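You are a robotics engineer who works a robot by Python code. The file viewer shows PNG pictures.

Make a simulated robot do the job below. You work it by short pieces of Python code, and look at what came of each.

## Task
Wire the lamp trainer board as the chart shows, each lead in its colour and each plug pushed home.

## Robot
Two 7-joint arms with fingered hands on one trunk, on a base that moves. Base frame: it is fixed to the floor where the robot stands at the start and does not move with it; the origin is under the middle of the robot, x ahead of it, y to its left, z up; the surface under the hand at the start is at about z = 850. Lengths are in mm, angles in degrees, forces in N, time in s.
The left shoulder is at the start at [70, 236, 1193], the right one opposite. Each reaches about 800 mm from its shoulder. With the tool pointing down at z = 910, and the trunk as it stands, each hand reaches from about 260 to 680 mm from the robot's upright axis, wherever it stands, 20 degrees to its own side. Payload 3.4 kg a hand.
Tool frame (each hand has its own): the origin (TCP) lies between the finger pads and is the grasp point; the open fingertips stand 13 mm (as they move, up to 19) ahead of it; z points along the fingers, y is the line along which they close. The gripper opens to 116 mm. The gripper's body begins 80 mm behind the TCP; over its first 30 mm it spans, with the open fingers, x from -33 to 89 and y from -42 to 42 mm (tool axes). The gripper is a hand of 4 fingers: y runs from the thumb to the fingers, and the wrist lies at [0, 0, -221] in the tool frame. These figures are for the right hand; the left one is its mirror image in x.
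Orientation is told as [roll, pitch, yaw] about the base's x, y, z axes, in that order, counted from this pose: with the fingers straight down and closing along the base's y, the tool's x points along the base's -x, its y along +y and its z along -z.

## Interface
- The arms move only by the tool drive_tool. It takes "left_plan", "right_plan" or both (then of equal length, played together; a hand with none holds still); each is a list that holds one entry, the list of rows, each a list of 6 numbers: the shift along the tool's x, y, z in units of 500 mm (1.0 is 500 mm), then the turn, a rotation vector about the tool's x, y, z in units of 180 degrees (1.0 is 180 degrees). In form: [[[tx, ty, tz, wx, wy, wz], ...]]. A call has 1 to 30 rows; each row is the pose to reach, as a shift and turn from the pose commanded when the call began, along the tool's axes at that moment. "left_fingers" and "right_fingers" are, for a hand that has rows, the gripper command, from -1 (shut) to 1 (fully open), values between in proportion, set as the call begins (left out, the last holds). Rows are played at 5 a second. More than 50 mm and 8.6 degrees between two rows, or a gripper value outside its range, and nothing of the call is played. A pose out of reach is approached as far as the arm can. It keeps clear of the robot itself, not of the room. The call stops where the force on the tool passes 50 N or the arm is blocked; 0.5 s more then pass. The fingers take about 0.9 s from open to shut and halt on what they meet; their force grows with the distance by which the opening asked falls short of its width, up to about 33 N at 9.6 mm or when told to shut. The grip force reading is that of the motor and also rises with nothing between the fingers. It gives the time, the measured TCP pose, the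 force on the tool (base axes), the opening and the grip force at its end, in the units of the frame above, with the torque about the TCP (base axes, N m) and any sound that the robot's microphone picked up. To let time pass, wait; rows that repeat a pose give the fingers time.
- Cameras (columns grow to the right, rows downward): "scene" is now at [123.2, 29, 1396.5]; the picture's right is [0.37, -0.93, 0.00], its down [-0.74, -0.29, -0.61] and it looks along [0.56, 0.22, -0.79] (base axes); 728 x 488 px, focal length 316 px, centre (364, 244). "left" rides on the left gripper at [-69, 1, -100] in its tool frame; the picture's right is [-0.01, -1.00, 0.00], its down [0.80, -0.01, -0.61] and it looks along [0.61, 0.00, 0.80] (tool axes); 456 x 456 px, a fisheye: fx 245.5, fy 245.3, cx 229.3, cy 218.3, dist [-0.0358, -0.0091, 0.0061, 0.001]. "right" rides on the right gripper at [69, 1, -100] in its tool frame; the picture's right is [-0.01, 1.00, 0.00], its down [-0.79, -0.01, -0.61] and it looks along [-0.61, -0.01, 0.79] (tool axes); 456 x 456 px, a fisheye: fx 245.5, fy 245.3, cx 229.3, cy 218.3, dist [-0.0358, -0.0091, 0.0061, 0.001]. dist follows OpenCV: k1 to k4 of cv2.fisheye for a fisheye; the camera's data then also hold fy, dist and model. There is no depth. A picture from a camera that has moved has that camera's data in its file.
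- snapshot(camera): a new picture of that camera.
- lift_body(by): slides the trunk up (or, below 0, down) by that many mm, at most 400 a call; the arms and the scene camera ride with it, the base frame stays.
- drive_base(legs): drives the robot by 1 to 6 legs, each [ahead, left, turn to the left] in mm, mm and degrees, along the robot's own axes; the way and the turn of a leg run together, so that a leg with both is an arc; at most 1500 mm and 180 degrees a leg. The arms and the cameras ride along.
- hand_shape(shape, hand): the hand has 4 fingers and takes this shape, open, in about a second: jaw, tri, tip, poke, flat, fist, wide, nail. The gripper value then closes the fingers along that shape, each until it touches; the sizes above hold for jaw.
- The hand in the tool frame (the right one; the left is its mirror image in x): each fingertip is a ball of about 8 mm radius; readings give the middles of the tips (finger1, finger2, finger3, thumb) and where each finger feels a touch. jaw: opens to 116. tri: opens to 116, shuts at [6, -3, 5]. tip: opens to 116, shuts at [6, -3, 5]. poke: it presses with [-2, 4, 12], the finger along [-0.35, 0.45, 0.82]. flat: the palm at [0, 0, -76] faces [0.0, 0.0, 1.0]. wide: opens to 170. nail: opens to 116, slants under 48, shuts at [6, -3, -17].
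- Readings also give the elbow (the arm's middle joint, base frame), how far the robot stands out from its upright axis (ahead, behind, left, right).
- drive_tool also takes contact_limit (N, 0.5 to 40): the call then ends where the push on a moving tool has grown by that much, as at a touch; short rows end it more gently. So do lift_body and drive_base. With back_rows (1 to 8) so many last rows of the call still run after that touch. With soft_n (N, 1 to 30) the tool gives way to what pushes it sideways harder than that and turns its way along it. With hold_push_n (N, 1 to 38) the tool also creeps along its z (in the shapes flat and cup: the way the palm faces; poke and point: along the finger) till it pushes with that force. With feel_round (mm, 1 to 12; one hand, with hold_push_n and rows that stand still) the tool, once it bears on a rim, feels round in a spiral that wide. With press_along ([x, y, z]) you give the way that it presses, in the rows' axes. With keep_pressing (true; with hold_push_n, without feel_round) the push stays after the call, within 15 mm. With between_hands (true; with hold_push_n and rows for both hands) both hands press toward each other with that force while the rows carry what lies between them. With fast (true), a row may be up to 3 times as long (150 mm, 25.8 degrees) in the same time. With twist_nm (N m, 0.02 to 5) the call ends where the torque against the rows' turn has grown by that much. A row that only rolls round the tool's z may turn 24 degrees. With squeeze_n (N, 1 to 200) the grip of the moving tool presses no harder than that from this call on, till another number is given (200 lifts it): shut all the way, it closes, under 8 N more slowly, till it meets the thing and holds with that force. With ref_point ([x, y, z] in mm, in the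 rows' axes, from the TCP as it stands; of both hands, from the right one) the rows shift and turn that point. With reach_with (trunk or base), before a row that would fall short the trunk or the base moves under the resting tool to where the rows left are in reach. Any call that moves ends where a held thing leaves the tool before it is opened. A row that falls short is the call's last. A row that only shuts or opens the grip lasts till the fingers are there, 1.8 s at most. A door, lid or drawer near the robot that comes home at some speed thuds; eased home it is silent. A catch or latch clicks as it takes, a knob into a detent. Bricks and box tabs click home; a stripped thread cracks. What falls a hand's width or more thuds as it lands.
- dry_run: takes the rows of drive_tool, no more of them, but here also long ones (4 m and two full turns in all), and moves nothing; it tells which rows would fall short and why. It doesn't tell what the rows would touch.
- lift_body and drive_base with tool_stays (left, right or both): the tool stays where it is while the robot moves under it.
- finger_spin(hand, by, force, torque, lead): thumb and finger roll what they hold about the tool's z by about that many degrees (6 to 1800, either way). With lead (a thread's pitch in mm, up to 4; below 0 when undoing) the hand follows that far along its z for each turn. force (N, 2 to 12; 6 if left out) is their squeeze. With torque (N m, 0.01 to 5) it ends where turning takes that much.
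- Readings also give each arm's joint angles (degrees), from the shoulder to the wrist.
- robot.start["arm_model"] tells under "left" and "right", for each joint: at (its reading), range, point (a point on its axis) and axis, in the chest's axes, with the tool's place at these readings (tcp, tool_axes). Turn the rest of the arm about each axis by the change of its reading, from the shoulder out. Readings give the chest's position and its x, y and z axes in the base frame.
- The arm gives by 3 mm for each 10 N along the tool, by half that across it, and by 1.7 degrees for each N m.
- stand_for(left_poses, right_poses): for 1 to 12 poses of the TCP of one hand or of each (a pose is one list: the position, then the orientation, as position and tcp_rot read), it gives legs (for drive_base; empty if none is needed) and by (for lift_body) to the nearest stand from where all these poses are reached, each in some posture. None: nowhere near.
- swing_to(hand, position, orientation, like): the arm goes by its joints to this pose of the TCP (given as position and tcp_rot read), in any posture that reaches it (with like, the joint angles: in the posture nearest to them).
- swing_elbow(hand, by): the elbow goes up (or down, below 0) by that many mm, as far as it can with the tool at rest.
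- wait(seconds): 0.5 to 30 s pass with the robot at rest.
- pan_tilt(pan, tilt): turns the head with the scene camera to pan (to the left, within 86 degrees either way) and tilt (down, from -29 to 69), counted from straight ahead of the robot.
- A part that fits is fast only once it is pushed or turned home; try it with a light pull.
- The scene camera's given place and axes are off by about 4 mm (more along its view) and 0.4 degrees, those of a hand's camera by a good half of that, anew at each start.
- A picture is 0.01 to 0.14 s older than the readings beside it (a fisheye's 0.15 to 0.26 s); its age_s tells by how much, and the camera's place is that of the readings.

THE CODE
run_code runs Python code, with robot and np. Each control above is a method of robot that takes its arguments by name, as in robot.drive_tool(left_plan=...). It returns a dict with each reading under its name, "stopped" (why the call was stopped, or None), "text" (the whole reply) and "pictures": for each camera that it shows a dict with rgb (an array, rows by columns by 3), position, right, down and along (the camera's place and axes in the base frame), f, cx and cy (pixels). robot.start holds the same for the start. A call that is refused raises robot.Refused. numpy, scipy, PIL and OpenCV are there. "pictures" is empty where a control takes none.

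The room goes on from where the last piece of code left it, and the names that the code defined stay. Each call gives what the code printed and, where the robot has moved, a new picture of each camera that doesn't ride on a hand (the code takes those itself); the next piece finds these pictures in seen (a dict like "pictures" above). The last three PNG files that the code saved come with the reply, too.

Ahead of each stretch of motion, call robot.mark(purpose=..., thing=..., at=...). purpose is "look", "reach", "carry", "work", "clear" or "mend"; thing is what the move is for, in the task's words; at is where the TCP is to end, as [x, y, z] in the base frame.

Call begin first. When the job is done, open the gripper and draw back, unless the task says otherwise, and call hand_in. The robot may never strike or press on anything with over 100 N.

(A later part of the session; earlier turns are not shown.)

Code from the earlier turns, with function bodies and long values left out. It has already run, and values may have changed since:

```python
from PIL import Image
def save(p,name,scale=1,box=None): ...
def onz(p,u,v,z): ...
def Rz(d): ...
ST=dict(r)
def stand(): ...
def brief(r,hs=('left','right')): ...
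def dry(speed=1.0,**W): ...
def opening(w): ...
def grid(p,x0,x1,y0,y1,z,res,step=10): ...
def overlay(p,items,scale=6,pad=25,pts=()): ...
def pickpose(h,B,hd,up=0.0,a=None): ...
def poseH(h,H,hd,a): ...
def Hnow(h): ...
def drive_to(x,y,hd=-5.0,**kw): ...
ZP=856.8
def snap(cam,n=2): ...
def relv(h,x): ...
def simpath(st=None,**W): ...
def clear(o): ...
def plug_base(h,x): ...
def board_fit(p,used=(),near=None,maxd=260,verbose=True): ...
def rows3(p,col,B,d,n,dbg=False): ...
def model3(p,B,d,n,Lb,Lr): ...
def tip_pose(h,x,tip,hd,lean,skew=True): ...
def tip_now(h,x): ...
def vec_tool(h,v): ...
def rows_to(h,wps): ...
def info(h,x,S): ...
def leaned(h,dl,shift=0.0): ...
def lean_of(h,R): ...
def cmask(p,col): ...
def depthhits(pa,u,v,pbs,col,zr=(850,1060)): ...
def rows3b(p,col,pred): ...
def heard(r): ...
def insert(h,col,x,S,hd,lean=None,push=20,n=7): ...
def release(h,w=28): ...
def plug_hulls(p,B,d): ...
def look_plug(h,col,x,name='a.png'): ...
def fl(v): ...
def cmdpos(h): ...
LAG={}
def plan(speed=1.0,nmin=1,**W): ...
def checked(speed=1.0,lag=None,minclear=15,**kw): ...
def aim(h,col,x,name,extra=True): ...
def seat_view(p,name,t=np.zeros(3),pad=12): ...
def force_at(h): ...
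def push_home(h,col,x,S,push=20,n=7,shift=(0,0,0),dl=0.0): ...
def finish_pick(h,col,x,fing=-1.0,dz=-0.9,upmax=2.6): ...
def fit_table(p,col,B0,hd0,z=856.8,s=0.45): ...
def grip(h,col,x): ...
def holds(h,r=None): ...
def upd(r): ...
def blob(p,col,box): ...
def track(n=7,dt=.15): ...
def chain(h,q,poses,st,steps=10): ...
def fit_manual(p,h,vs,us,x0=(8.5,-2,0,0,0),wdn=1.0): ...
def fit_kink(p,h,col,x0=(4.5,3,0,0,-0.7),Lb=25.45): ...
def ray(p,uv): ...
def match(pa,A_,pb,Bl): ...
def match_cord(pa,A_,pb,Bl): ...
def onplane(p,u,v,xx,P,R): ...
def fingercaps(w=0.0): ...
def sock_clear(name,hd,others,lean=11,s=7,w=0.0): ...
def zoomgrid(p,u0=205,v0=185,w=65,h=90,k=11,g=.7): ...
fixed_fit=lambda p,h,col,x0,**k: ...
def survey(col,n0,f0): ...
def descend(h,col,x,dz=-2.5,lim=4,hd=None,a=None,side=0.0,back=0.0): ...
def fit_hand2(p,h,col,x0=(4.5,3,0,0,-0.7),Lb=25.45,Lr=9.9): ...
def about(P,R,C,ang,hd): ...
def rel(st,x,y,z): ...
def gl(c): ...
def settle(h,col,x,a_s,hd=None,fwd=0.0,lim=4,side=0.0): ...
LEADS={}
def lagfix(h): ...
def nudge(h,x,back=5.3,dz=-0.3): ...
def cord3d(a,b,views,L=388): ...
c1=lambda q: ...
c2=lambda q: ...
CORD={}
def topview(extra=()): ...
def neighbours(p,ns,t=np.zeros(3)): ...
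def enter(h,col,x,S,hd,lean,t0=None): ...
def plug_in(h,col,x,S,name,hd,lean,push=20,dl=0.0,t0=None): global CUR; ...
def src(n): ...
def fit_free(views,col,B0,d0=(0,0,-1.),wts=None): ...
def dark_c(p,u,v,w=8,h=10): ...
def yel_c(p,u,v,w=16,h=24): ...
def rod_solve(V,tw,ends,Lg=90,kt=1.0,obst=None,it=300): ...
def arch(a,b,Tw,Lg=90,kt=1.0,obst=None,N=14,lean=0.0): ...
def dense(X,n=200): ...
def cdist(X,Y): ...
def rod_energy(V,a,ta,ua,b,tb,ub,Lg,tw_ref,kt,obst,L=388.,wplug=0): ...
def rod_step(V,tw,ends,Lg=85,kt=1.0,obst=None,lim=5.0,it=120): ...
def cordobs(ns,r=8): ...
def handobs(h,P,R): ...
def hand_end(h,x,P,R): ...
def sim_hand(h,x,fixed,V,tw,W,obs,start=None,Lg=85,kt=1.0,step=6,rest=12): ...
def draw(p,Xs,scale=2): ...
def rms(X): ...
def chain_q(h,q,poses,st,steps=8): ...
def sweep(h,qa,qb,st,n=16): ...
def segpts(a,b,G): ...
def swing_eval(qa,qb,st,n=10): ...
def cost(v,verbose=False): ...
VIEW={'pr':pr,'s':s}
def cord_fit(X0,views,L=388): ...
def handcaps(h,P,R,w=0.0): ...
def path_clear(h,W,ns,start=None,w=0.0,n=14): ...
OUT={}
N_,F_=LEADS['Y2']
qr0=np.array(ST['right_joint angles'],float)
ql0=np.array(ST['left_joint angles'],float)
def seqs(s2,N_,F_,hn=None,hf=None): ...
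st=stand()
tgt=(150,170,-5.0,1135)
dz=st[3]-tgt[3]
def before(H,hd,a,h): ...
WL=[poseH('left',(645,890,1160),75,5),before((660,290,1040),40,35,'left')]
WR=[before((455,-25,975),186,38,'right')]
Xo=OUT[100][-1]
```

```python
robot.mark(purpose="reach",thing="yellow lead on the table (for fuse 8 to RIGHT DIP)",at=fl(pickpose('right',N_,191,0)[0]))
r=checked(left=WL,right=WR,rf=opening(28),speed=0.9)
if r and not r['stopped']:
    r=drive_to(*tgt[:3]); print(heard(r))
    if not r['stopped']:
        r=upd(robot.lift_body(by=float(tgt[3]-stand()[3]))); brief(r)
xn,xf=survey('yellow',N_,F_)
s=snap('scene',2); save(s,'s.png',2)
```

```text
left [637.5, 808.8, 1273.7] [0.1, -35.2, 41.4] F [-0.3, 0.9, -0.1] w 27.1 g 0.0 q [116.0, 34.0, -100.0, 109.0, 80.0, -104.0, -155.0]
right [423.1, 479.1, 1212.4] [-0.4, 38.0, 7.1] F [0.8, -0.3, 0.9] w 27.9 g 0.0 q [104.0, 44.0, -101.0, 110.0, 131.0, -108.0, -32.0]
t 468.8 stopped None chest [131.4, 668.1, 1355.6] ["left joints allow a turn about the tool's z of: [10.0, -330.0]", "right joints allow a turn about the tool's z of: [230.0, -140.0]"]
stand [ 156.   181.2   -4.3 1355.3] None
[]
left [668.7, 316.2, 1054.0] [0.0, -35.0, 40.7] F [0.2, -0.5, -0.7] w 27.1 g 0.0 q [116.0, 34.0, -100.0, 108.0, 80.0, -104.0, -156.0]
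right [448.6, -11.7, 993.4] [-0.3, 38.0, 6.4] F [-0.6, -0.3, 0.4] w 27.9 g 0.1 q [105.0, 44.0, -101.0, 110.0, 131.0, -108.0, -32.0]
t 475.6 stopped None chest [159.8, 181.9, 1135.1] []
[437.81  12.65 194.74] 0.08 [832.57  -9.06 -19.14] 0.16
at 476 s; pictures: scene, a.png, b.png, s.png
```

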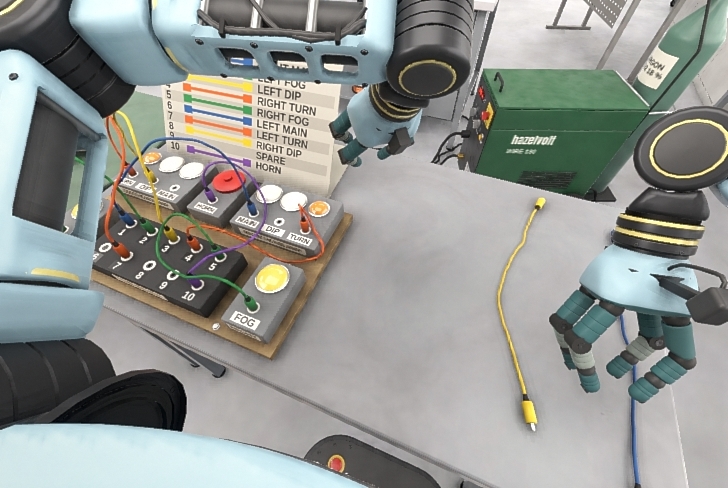

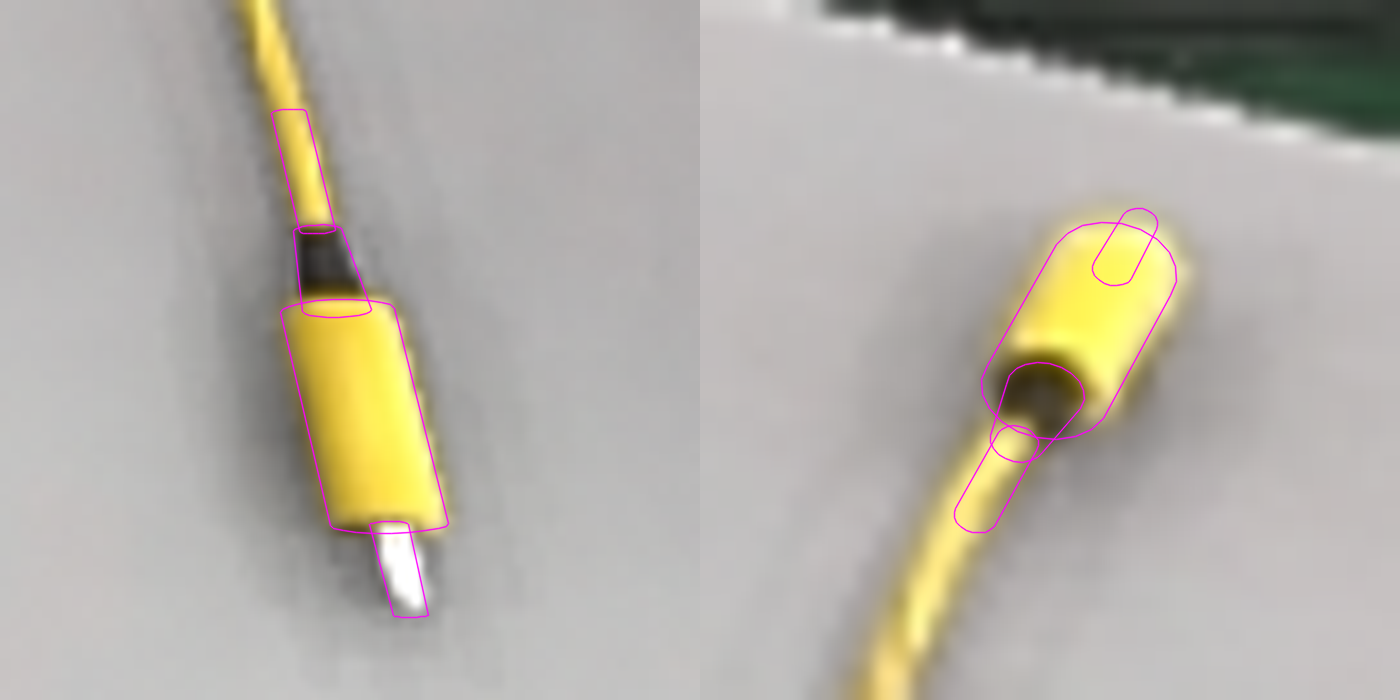

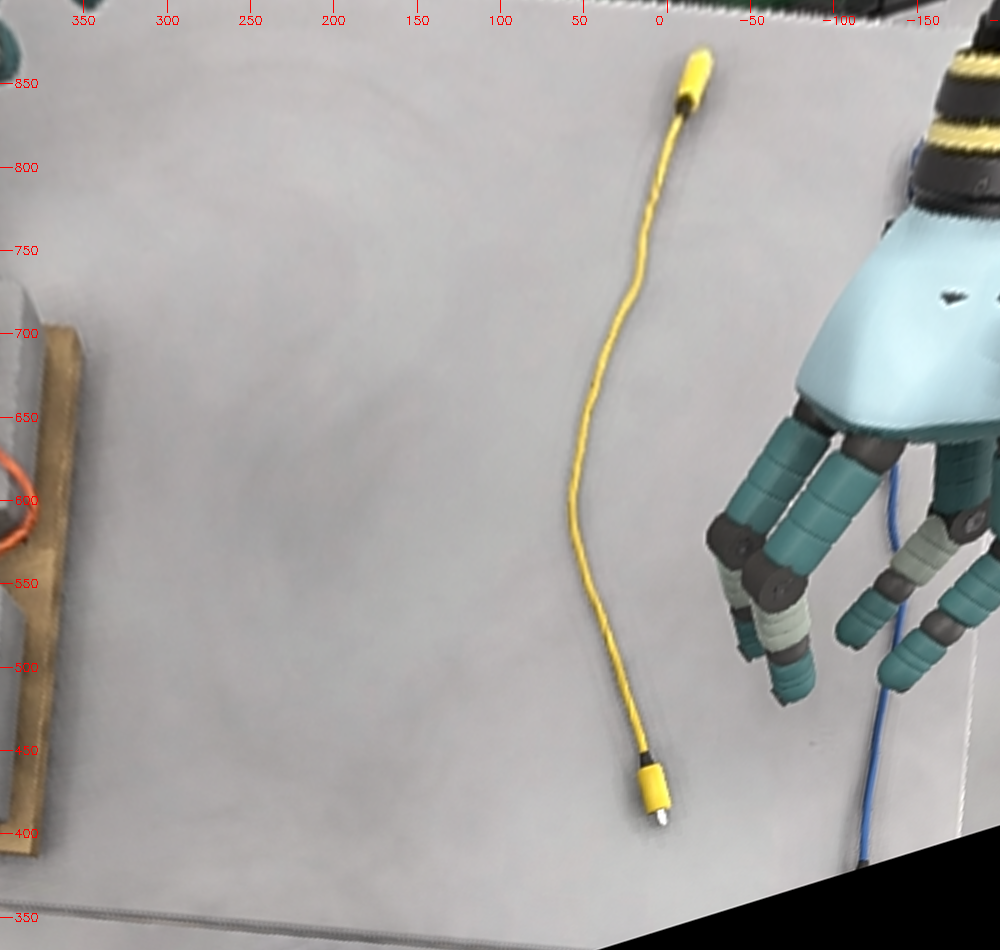

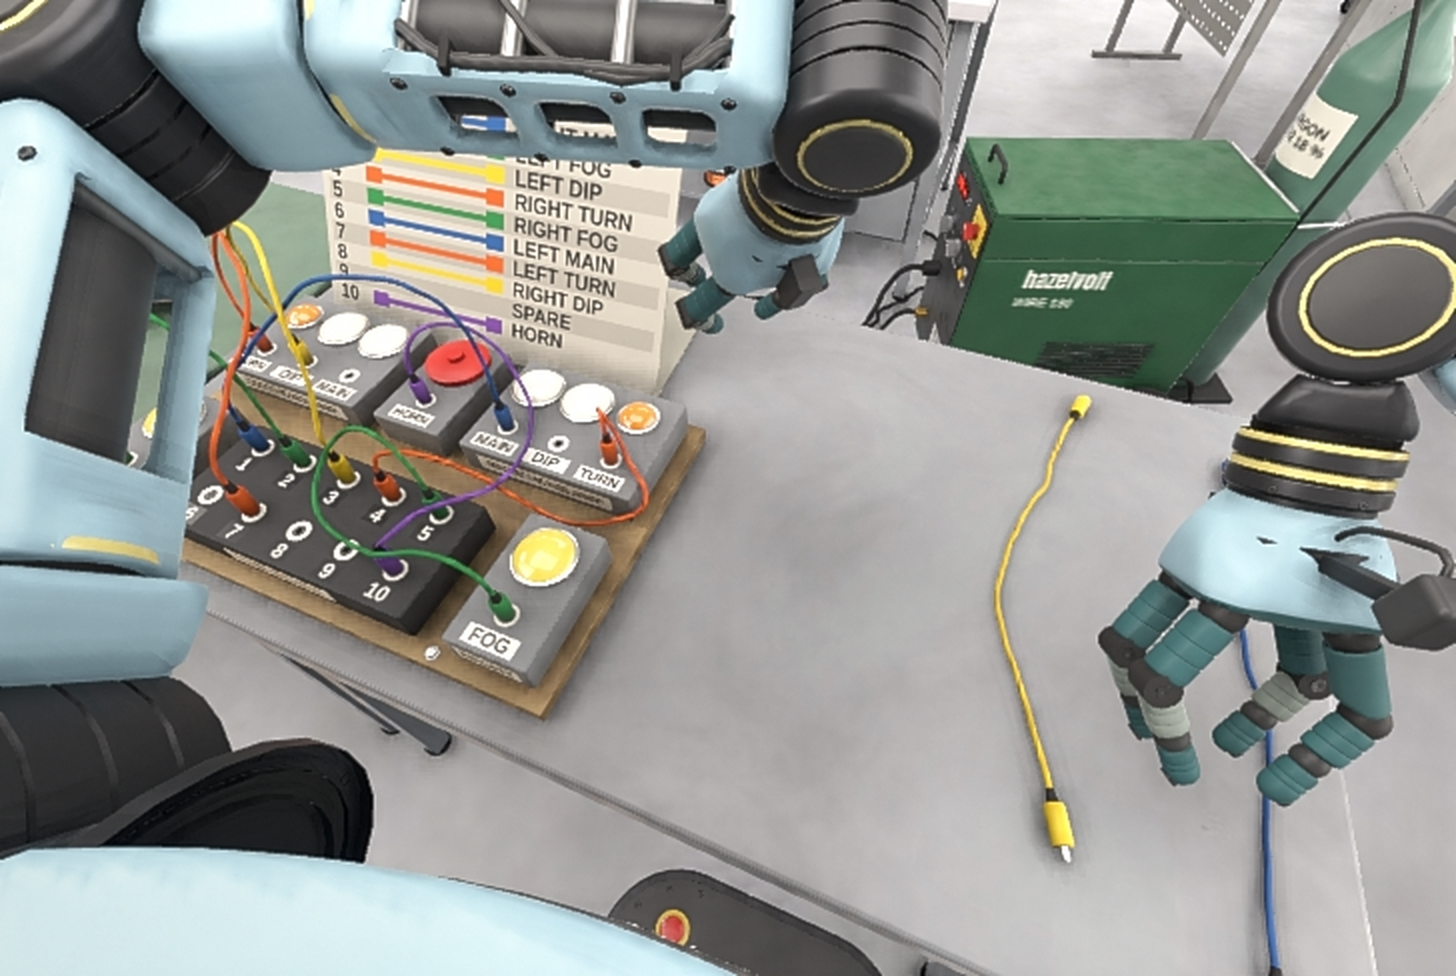

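```python
VIEW['s_side']=s
hn=192
WR=[poseH('right',(440,6,925),190,62),pickpose('right',xn,hn,24)]
simpath(right=WR+[pickpose('right',xn,hn,-2)]); dry(right=WR+[pickpose('right',xn,hn,-3)])
r=checked(right=WR,speed=0.8)
xn2,e=look_plug('right','yellow',xn)
```

```text
right max err 0.0 min margin 0 end q [  87.   18. -122.   78.  141. -115.  -51.] elbow [ 471. -139. 1104.]
7 every row is in reach
right fingertips at the last pose, as now bent (base frame): [[419.0, 32.0, 890.0], [429.0, 34.0, 854.0], [438.0, -9.0, 854.0], [428.0, -11.0, 889.0]]
right [432.8, 13.8, 902.0] [0.2, 73.0, 12.2] F [1.0, -0.7, -0.7] w 27.9 g 0.1 q [92.0, 19.0, -123.0, 82.0, 145.0, -115.0, -49.0]
t 477.5 stopped None chest [160.9, 182.2, 1131.3] ["right joints allow a turn about the tool's z of: [230.0, -120.0]"]
right [441.29  14.81 195.49] 0.11 back 6.9 side -0.5 up 25.3 dyaw -3.5
at 478 s; pictures: scene, a.png
```

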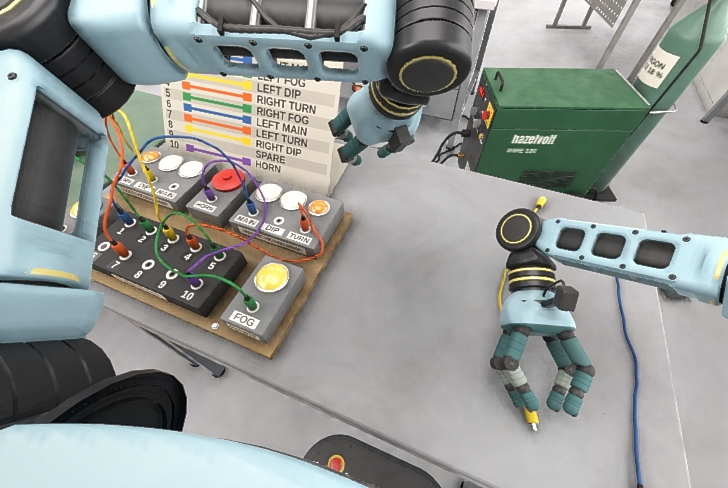

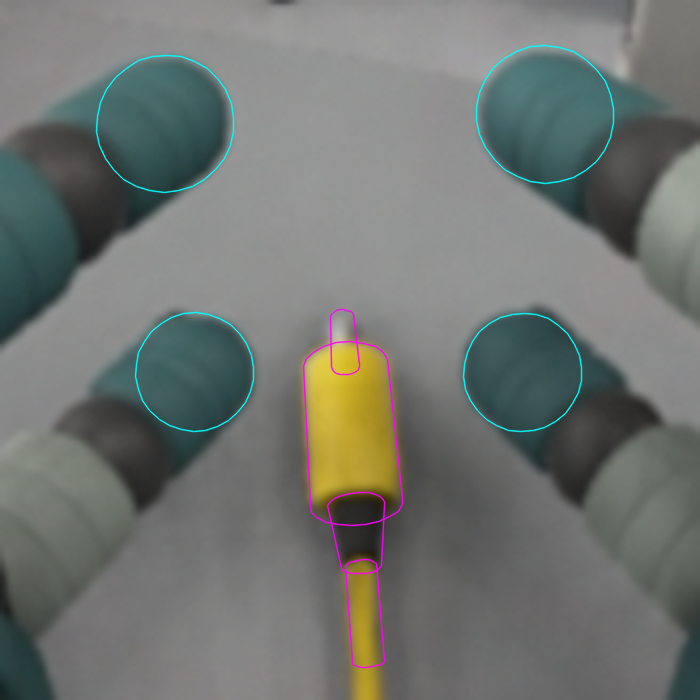

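```python
xn3,e=descend('right','yellow',xn2,dz=-3.5,lim=5,hd=193,back=-0.5)
```

```text
stopped F [-0.5, 0.2, 0.8] T [-0.03, 0.0, -0.01] [None, [-26.7, 22.2, 7.0], [-25.4, -22.0, 7.0], None]
right [438.57  14.05 194.9 ] 0.13 back 2.0 side -0.2 up 0.4 dyaw -1.9
at 479 s; pictures: scene, a.png
```

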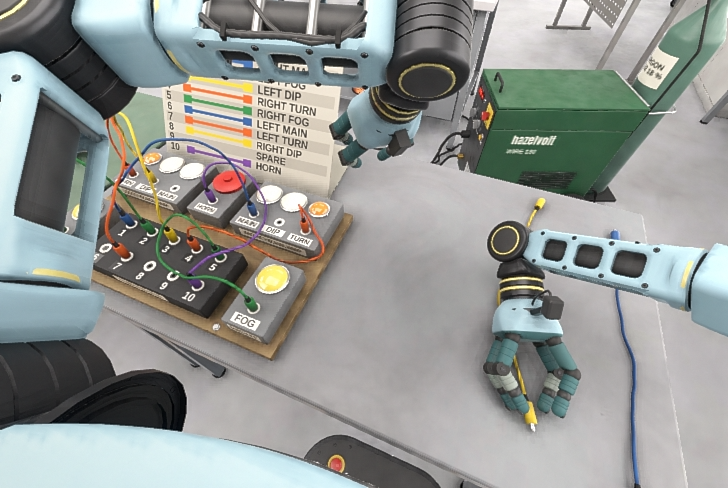

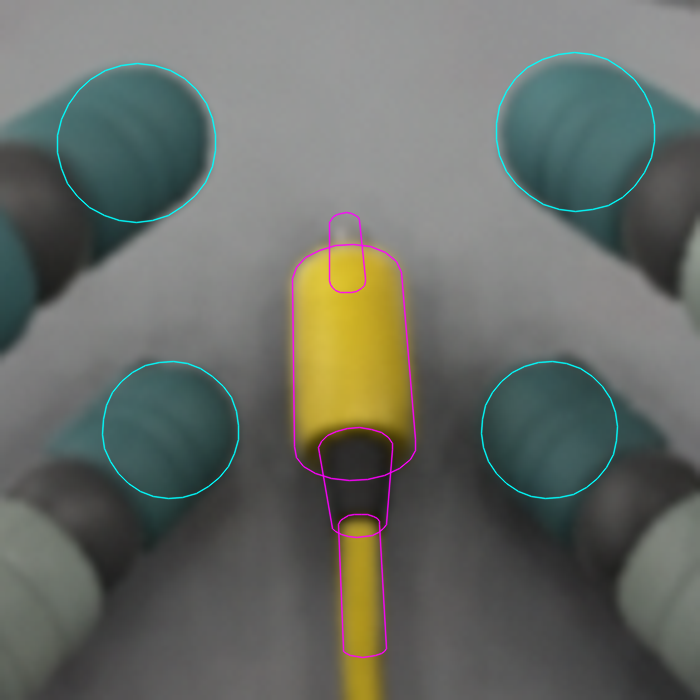

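```python
nudge('right',xn3,back=5.0,dz=-0.5)
xn4,e=look_plug('right','yellow',xn3); print(ST['right_wrist_force'],ST.get('right_touch'))
v=relv('right',xn4)
if 3.8<v[0]<6.8 and abs(v[1])<2.5 and v[2]<1.3:
    grip('right','yellow',xn4); holds('right')
    p=snap('right',3); xr,e=fit_hand2(p,'right','yellow',(5.5,0,0,np.mean([ST['right_fingertips'][1][1],ST['right_fingertips'][2][1]]),-1.0)); print(xr,e)
    Image.fromarray(overlay(p,[plug_base('right',xr)],pad=10)).save('a.png')
```

```text
right [438.47  12.94 195.02] 0.12 back 5.3 side 0.5 up -0.5 dyaw -1.9
[0.6, -0.2, 1.1] [None, [-26.2, 21.5, 7.0], [-26.0, -22.0, 7.0], None]
grip 33.2 F [-0.3, 0.8, 1.1] touch [None, [-19.8, 6.8, 4.7], [-19.3, -6.4, 4.5], None] [[19.6, 4.8, 3.2], [-18.7, 11.5, 3.9], [-19.1, -11.3, 4.4], [17.7, -4.2, 2.8]]
right holds: half gap 6.6, offset 0.6
[ 5.77 -0.5  -3.28  1.08 -1.  ] [-0.    0.02 -0.13 12.  ]
at 482 s; pictures: scene, a.png
```

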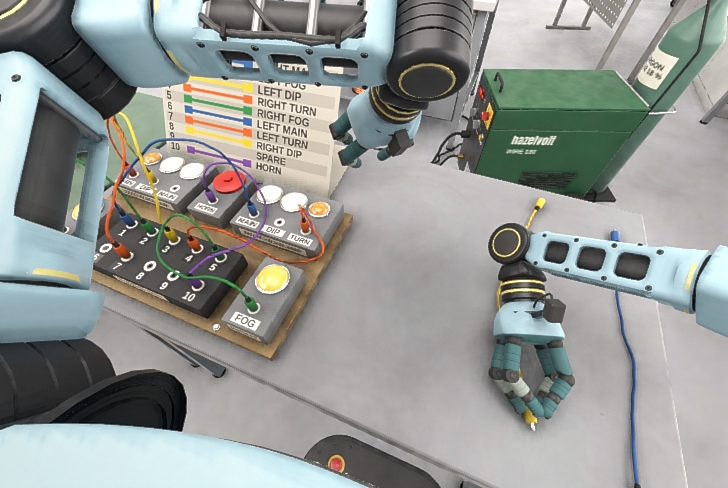

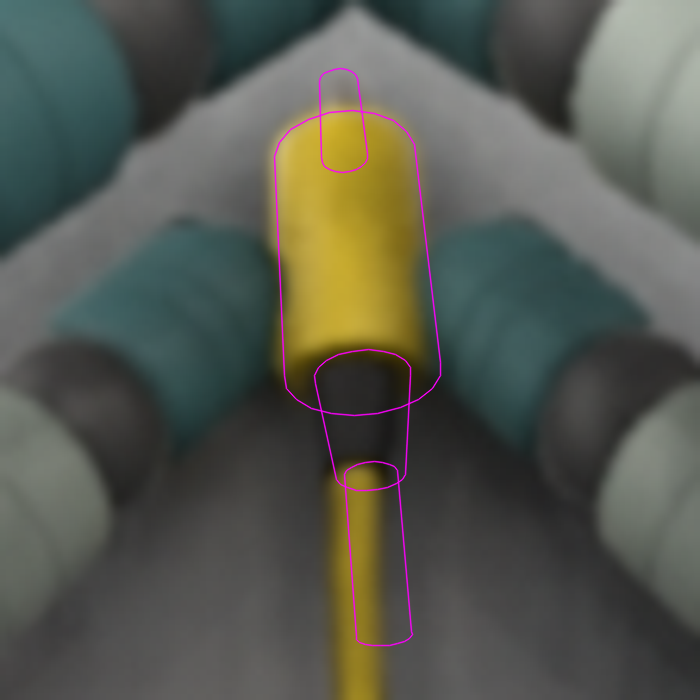

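```python
H=Hnow('right')
WR=[poseH('right',H+[8,0,28],192,68),poseH('right',(475,-15,915),188,32),poseH('right',(500,-40,928),185,-5)]
WL=[poseH('left',(xf[0]-60,xf[1]+130,1015),15,55),poseH('left',(xf[0]-25,xf[1]+35,955),-8,68)]
LAG.update({'left':5}); clear(simpath(left=WL+[pickpose('left',xf,-15,0)],right=WR)); clear(simpath(left=WL,right=WR)); dry(left=WL+[pickpose('left',xf,-15,-3)],right=WR); LAG.clear()
```

```text
left max err 0.0 min margin 1 end q [  76.  -22. -123.   33.   15.  -42. -160.] elbow [ 469.  269. 1066.]
right max err 0.0 min margin 1 end q [100.  69. -97. 140.  90. -87. -28.] elbow [ 316. -311. 1155.]
clearance [169. 159. 156. 162. 171. 154. 125. 105.  96.  92.  91.  86.  71.  68.  70.  74.  78.]
left max err 0.0 min margin 5 end q [ 102.  -12. -122.   66.   38.  -59. -163.] elbow [ 499.  313. 1176.]
right max err 0.0 min margin 1 end q [101.  69. -98. 140.  90. -86. -28.] elbow [ 316. -311. 1158.]
clearance [169. 159. 156. 162. 171. 154. 127. 109. 100.  97.  93.  89.  78.  70.  68.]
17 every row is in reach
left fingertips at the last pose, as now bent (base frame): [[854.0, 8.0, 891.0], [842.0, 11.0, 855.0], [832.0, -30.0, 854.0], [842.0, -33.0, 890.0]]
right fingertips at the last pose, as now bent (base frame): [[462.0, -38.0, 928.0], [499.0, -28.0, 930.0], [501.0, -51.0, 930.0], [464.0, -47.0, 928.0]]
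at 482 s; pictures: scene
```

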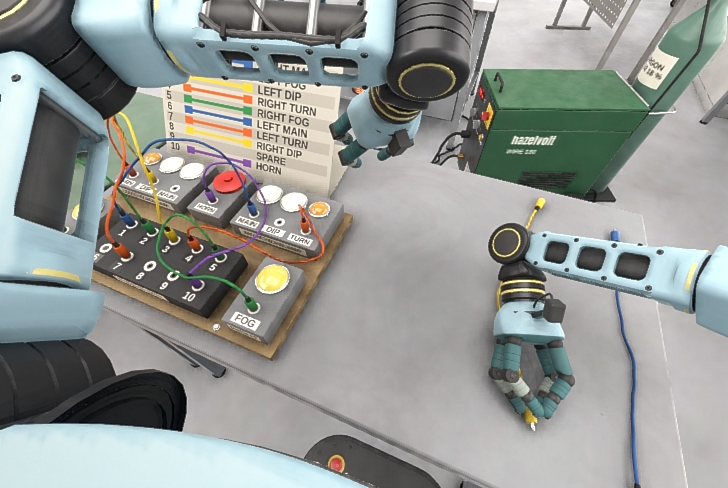

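```python
robot.mark(purpose="reach",thing="far plug of the yellow lead",at=fl(pickpose('left',xf,-15,0)[0]))
r=checked(left=WL,right=WR,lf=opening(28),speed=0.8,lag={'left':6}); holds('right')
pl=snap('left',2); save(pl,'l.png',2); s=snap('scene',2); save(s,'s.png',2)
```

```text
left [811.6, 27.0, 975.0] [0.6, -68.1, -8.6] F [-0.8, 0.7, 0.6] w 29.2 g 0.0 q [102.0, -10.0, -120.0, 67.0, 37.0, -60.0, -164.0]
right [482.0, -41.3, 932.9] [0.0, -4.8, 4.5] F [-0.2, 0.1, -0.4] w 3.5 g 32.7 q [126.0, 65.0, -122.0, 140.0, 96.0, -77.0, -28.0]
t 486.9 stopped None chest [160.5, 181.9, 1133.6] ['right_touch: [-, [-19.7, 7.1, 3.4], [-17.6, -7.3, 4.1], -]', "left joints allow a turn about the tool's z of: [20.0, -300.0]", "right joints allow a turn about the tool's z of: [200.0, -140.0]"]
right holds: half gap 7.2, offset -0.4
at 487 s; pictures: scene, l.png, s.png
```

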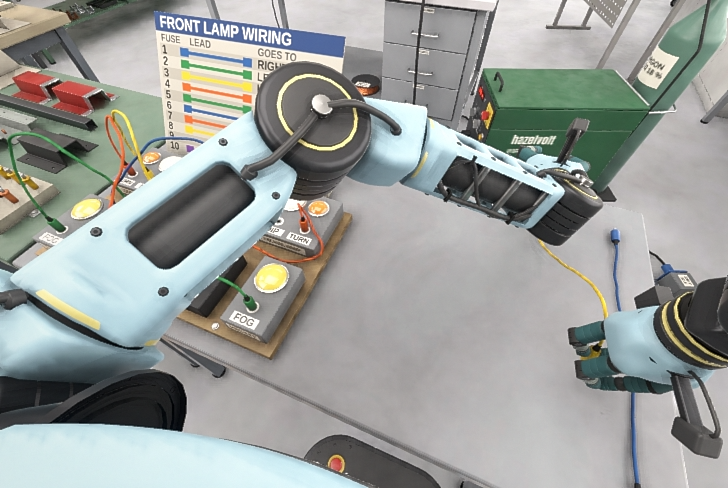

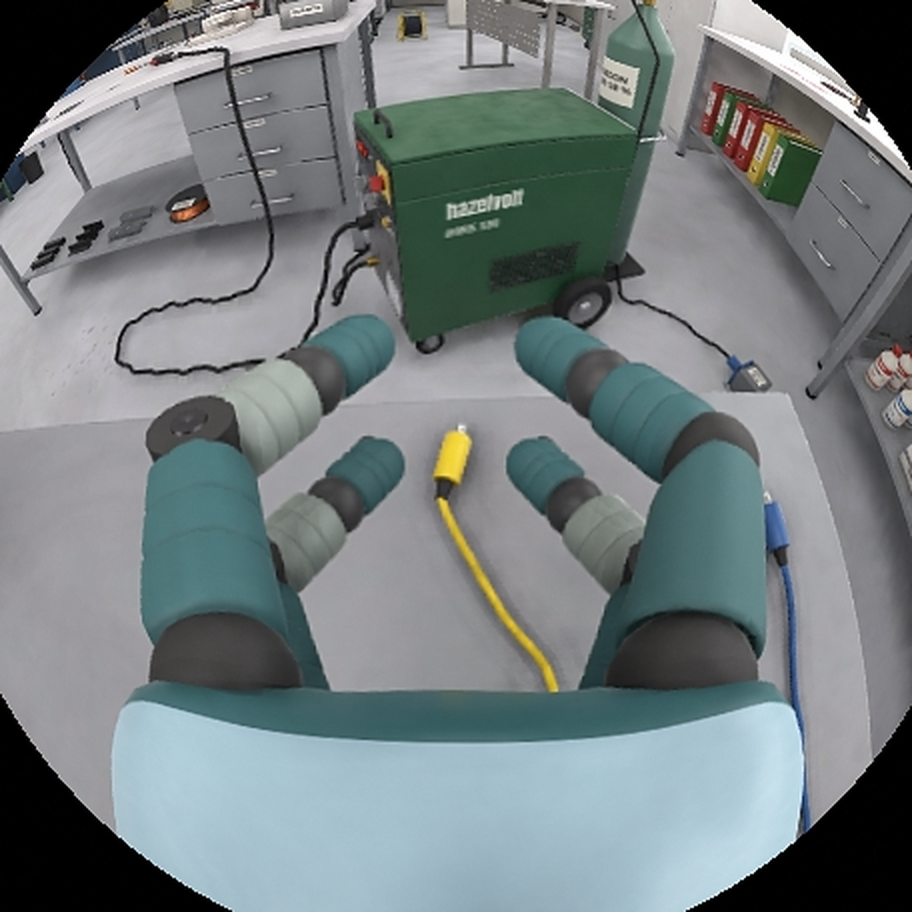

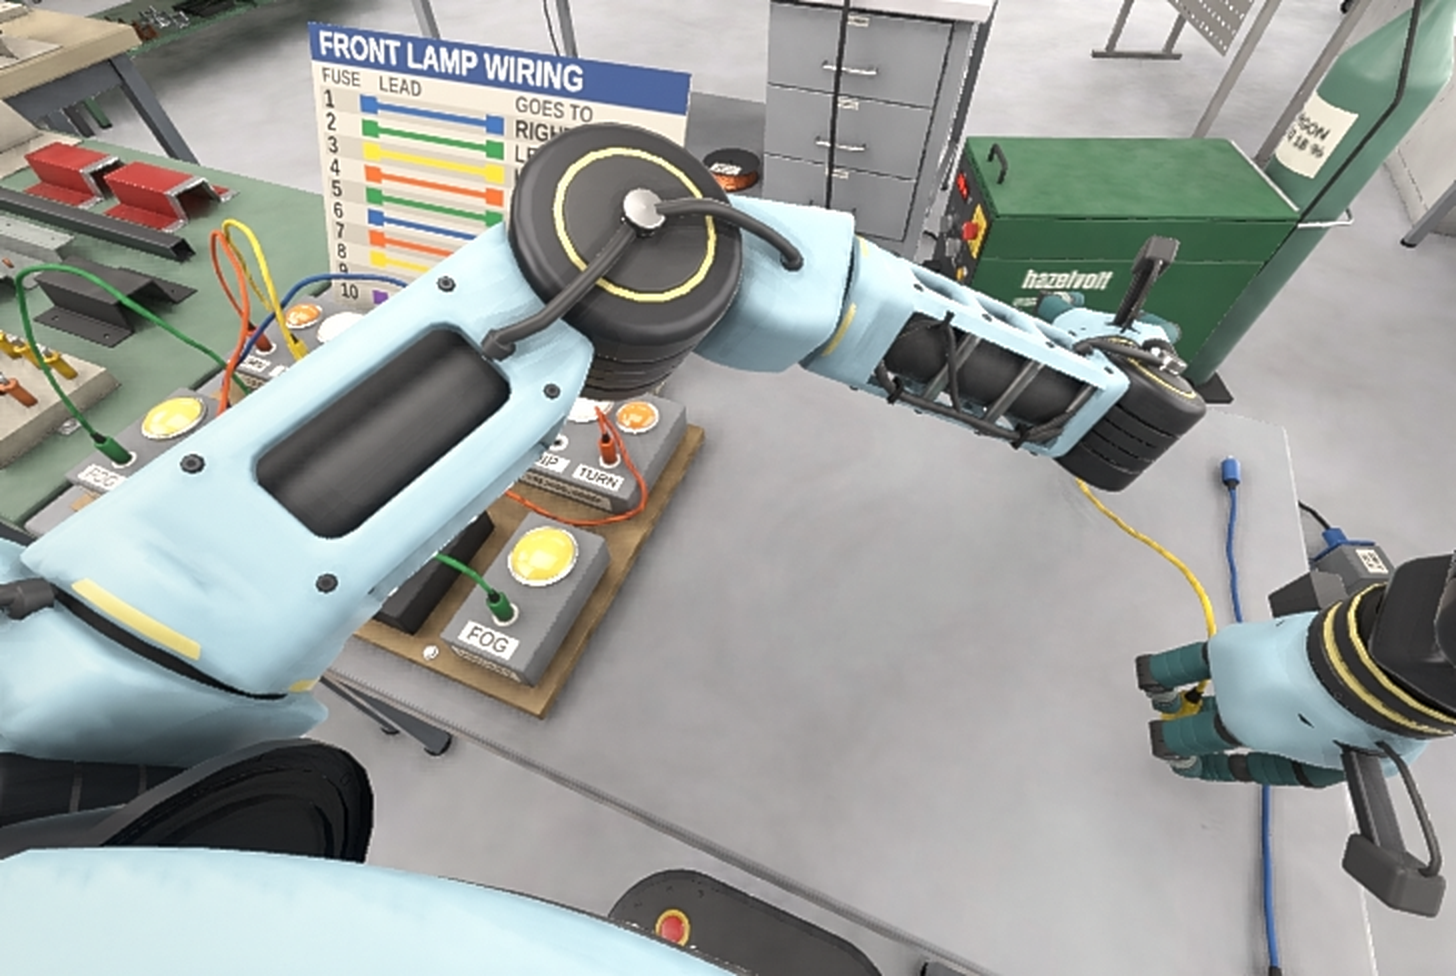

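```python
B0=onz(pl,223.5,241,ZP); xf2,e=fit_table(pl,'yellow',B0[:2],-22,z=ZP); print(xf2,e)
Image.fromarray(grid(pl,700,920,-90,110,852,.3,20)).save('b.png')
hf=max(xf2[2]+5,-17); print(hf)
WL=[pickpose('left',xf2,hf,24)]
simpath(left=WL+[pickpose('left',xf2,hf,-2)]); dry(left=WL+[pickpose('left',xf2,hf,-3)])
r=checked(left=WL,speed=0.6)
xf3,e=look_plug('left','yellow',xf2)
```

```text
[851.35  26.66 -21.93] 0.08411539871052785
-16.927178450783764
left max err 0.0 min margin 8 end q [  81.  -13. -124.   44.   11.  -41. -156.] elbow [ 493.  307. 1077.]
4 every row is in reach
left fingertips at the last pose, as now bent (base frame): [[872.0, 42.0, 890.0], [860.0, 45.0, 854.0], [849.0, 3.0, 854.0], [858.0, 0.0, 889.0]]
left [855.0, 24.6, 900.6] [-0.7, -72.8, -16.1] F [-0.8, -0.6, 0.3] w 29.2 g 0.0 q [88.0, -12.0, -128.0, 51.0, 18.0, -43.0, -154.0]
t 488.3 stopped None chest [160.5, 182.0, 1133.6] ['right_touch: [-, [-18.6, 6.3, 4.4], [-18.7, -7.2, 4.3], -]', "left joints allow a turn about the tool's z of: [30.0, -260.0]"]
left [851.35  27.65 -22.36] 0.11 back 3.0 side -1.0 up 25.0 dyaw 5.6
at 488 s; pictures: scene, b.png, a.png
```

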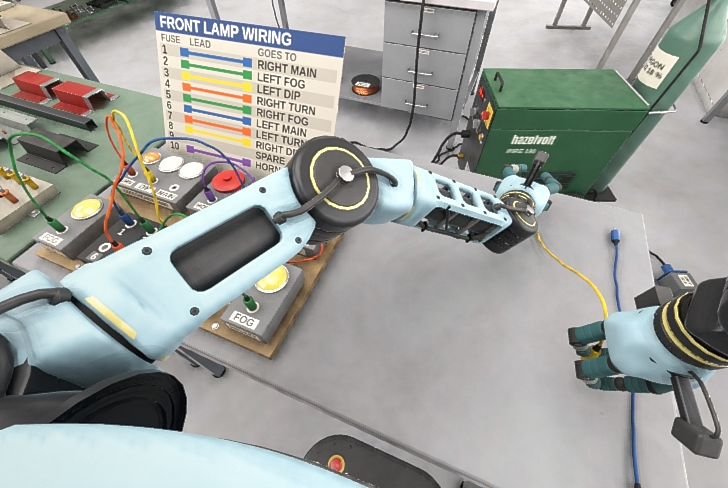

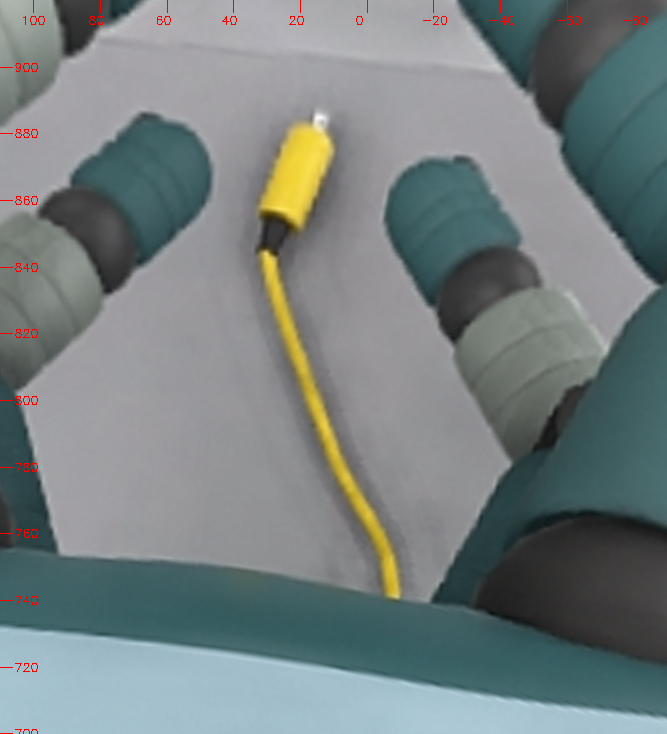

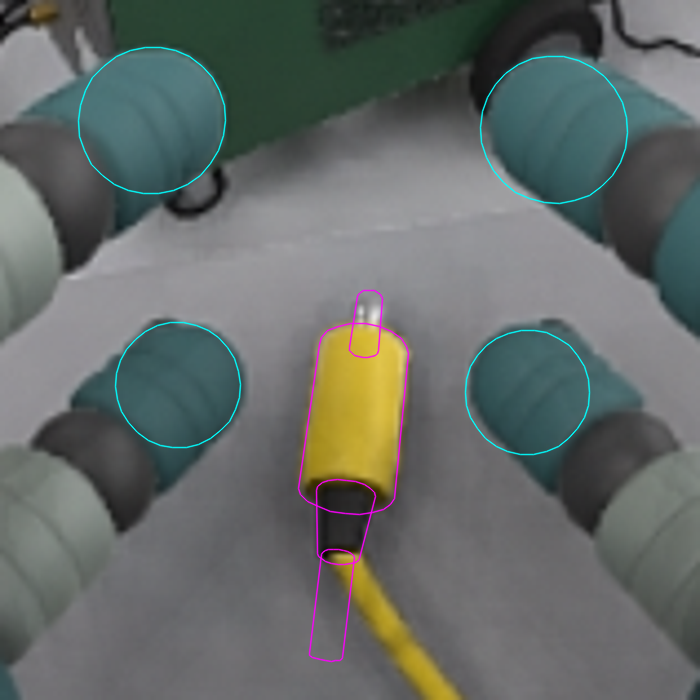

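```python
xf4,e=descend('left','yellow',xf3,dz=-3.5,lim=5,hd=-19,back=-0.3)
```

```text
stopped F [0.0, -0.1, 1.4] T [-0.04, 0.0, -0.02] [None, [25.0, 22.1, 7.2], [24.9, -22.7, 9.4], None]
left [851.34  26.82 -21.64] 0.11 back 5.8 side -0.1 up 0.3 dyaw 2.5
at 490 s; pictures: scene, a.png
```

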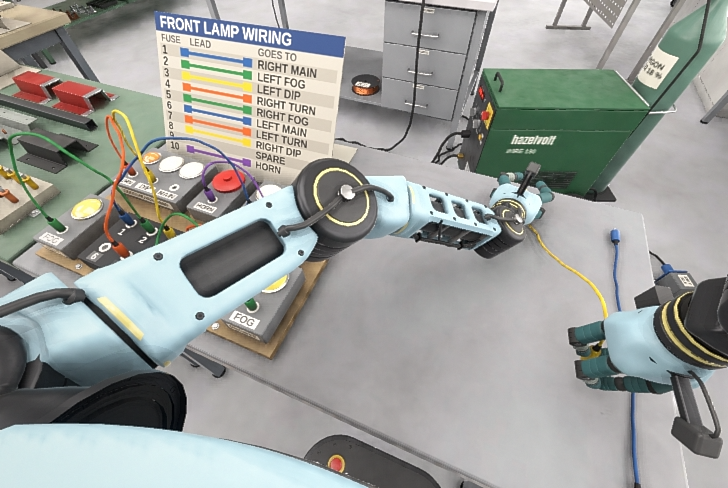

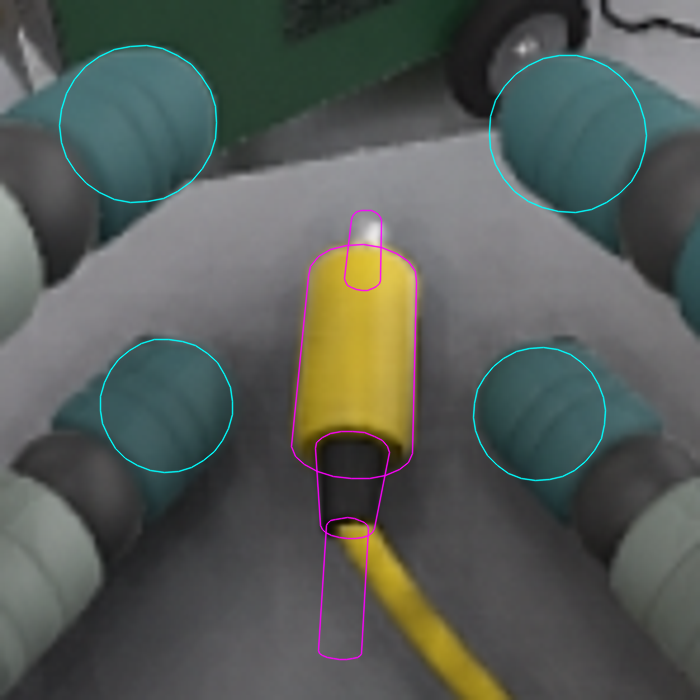

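```python
grip('left','yellow',xf4); holds('left')
p=snap('left',3); xl,e=fit_hand2(p,'left','yellow',(5.8,0,0,np.mean([ST['left_fingertips'][1][1],ST['left_fingertips'][2][1]]),-0.7)); print(xl,e)
Image.fromarray(overlay(p,[plug_base('left',xl)],pad=10)).save('a.png')
s2=snap('scene',3); VIEW['s_side2']=s2
s1=VIEW['s_side']; s0=VIEW['s_lt']
Image.fromarray(draw(s1,list(CORD.values()),4)[400:1350,300:1450]).save('b.png')
Image.fromarray(draw(s2,list(CORD.values()),4)[380:1000,0:1100]).save('c.png')
```

```text
grip 32.6 F [-0.5, 0.1, 0.0] touch [None, [18.2, 5.6, 4.3], [18.6, -6.9, 3.7], None] [[-18.6, 6.2, 3.8], [19.0, 11.0, 3.6], [19.0, -11.9, 3.3], [-18.5, -3.0, 3.8]]
left holds: half gap 6.2, offset -0.6
[ 5.69 -0.08 -1.79 -0.44 -0.7 ] [-0.    0.01 -0.06 12.  ]
at 492 s; pictures: scene, a.png, b.png, c.png
```

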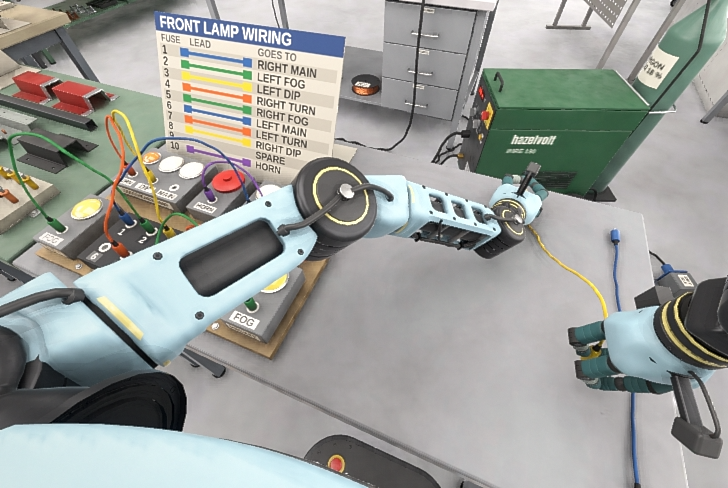

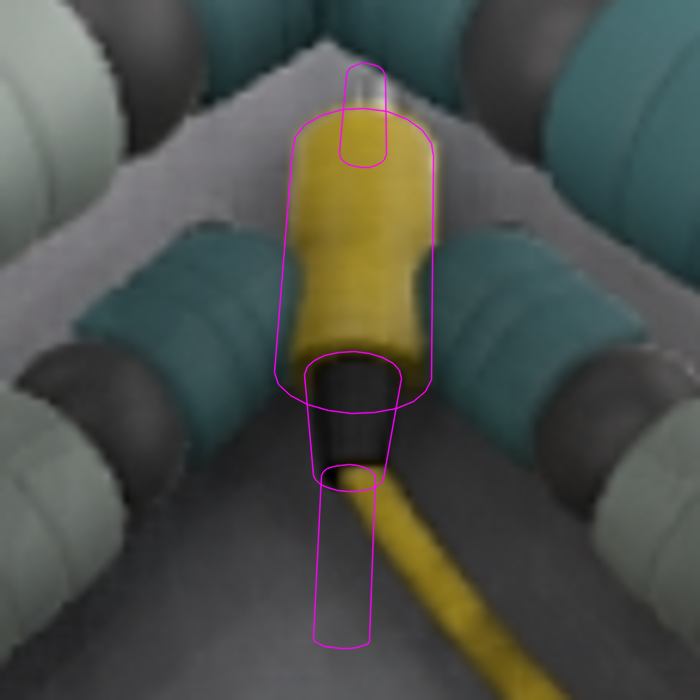

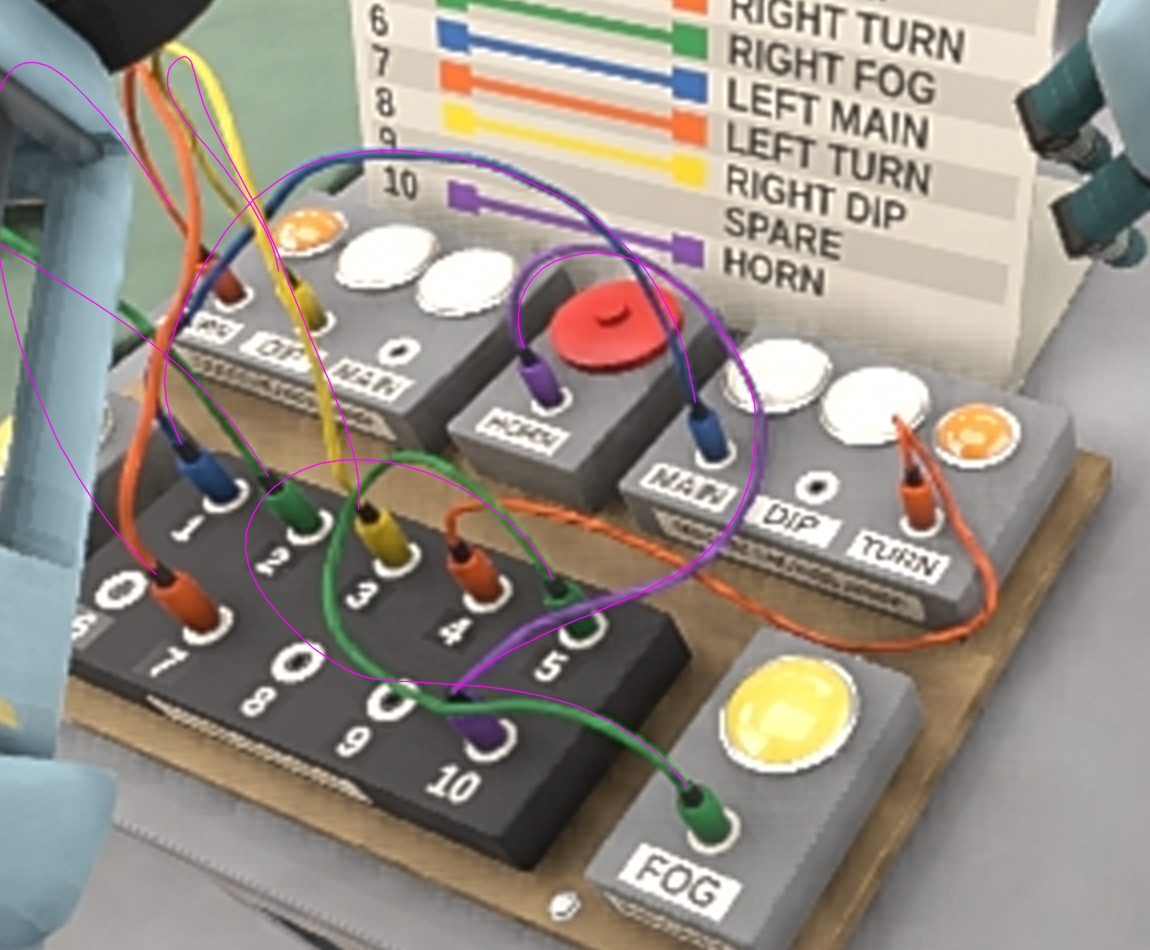

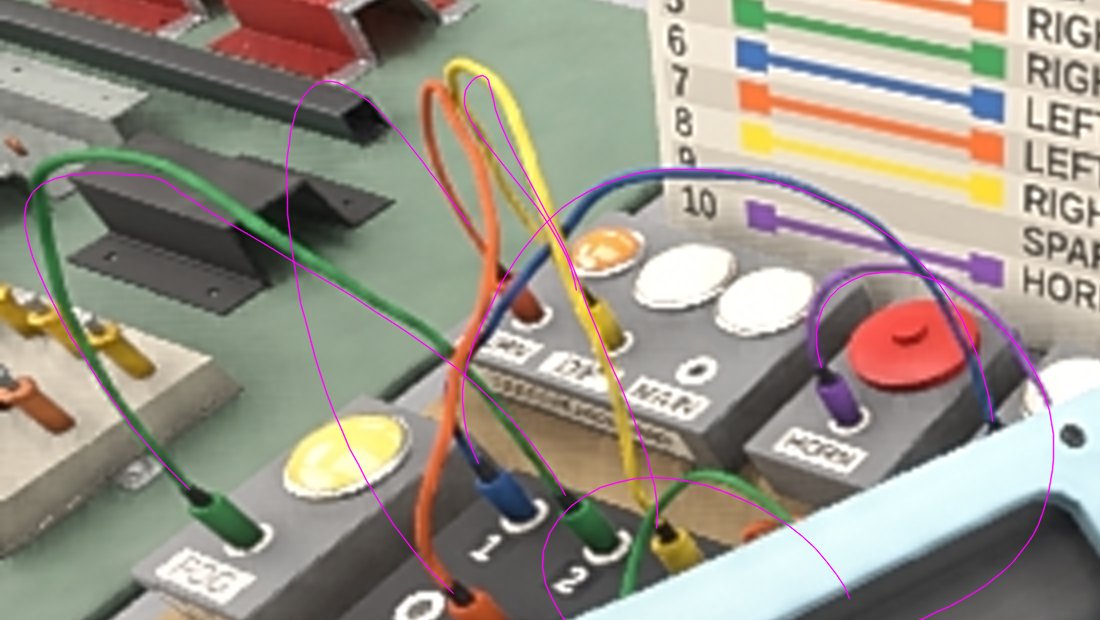

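```python
c0=lambda q:(np.array(q,float)+.5)/3-.5+[250,130]
c1_=lambda q:(np.array(q,float)+[300,400]+.5)/4-.5
c2_=lambda q:(np.array(q,float)+[0,380]+.5)/4-.5
PTS={'o7':('7','LT',[(s0,c0([(457,685),(468,645),(487,600),(503,555),(513,510),(508,465),(488,420),(458,385),(420,358),(390,352),(358,368),(340,400)])),(s2,c2_([(455,590),(428,560),(422,520),(440,460),(457,380),(480,310),(492,250),(485,185),(462,125),(435,85),(424,110),(435,160),(465,220),(497,265)]))]),
'y3':('3','LD',[(s0,c0([(560,635),(580,595),(596,545),(596,490),(582,440),(550,400),(505,377),(465,371),(430,385),(412,415),(405,440)])),(s2,c2_([(660,525),(640,495),(628,440),(610,365),(580,285),(550,200),(520,120),(490,78),(462,62),(451,80),(470,125),(510,190),(560,255),(588,290)]))]),
'g5':('5','RF',[(s0,c0([(700,700),(710,675),(700,652),(670,635),(630,630),(595,642),(570,668),(563,700),(572,735),(600,765),(640,785),(690,799),(750,808),(810,820),(860,840),(881,858)])),(s1,c1_([(553,578),(520,530),(480,488),(440,463),(400,456),(370,475),(345,515),(330,570),(335,630),(365,668),(410,697),(450,708),(510,704),(570,711),(630,735),(670,765),(688,790)]))]),
'g2':('2','LF',[(s0,c0([(482,615),(490,580),(490,545),(450,510),(410,478),(360,465),(310,466),(265,473),(243,500),(238,550),(245,600)])),(s2,c2_([(568,497),(530,445),(480,385),(410,325),(330,275),(250,222),(170,172),(100,154),(45,168),(40,200),(55,270),(90,350),(140,425),(193,488)]))]),
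'b1':('1','RM',[(s0,c0([(418,580),(440,563),(490,545),(540,520),(600,492),(660,472),(720,469),(760,480),(772,500),(760,525),(730,552)])),(s1,c1_([(185,445),(165,415),(170,370),(195,310),(240,245),(285,190),(340,162),(420,154),(500,170),(580,205),(640,270),(675,340),(697,402)]))]),
'o4':('4','RT',[(s0,c0([(632,665),(660,652),(700,652),(750,672),(790,700),(840,718),(890,717),(925,703),(932,680),(915,640),(893,595),(898,582),(903,595),(890,612)])),(s1,c1_([(458,545),(452,520),(475,505),(530,505),(600,525),(690,570),(760,615),(840,645),(920,645),(980,620),(990,580),(960,520),(920,450),(898,420),(905,440),(912,470)]))])}
for k,(a,b,views) in PTS.items():
    X,e=cord3d(a,b,views); X,e2=cord_fit(X,views); CORD[k]=X; print(k,round(e,2),round(e2,2),np.round(X[::8]).astype(int).tolist())
Image.fromarray(topview()).save('a.png')
Image.fromarray(np.hstack([draw(s1,list(CORD.values()),3)[300:950,200:1050],draw(s0,list(CORD.values()),3)[650:1300,900:1750]])).save('b.png')
```

```text
o7 0.7 0.19 [[461, 678, 934], [480, 678, 973], [516, 672, 1003], [555, 674, 1028], [589, 696, 1048], [616, 733, 1056], [633, 771, 1041], [639, 800, 1007], [638, 815, 963]]
y3 0.52 0.17 [[515, 623, 934], [525, 618, 978], [543, 619, 1021], [564, 630, 1061], [590, 658, 1083], [609, 699, 1078], [620, 733, 1050], [628, 751, 1008], [633, 759, 963]]
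g5 0.56 0.34 [[506, 523, 934], [515, 541, 970], [519, 579, 976], [501, 609, 951], [470, 607, 922], [450, 572, 914], [443, 531, 931], [445, 489, 949], [447, 446, 948]]
g2 0.46 0.23 [[519, 673, 934], [522, 674, 980], [519, 679, 1024], [517, 704, 1061], [520, 744, 1081], [517, 789, 1077], [509, 824, 1049], [496, 837, 1008], [481, 834, 963]]
b1 0.45 0.15 [[523, 722, 934], [528, 704, 974], [537, 674, 1007], [552, 644, 1038], [570, 610, 1063], [588, 570, 1067], [603, 534, 1047], [610, 515, 1008], [610, 515, 962]]
o4 0.63 0.49 [[510, 573, 934], [521, 543, 959], [526, 499, 947], [530, 464, 915], [538, 429, 886], [555, 383, 881], [579, 370, 898], [603, 394, 931], [613, 415, 951]]
at 492 s; pictures: a.png, b.png
```

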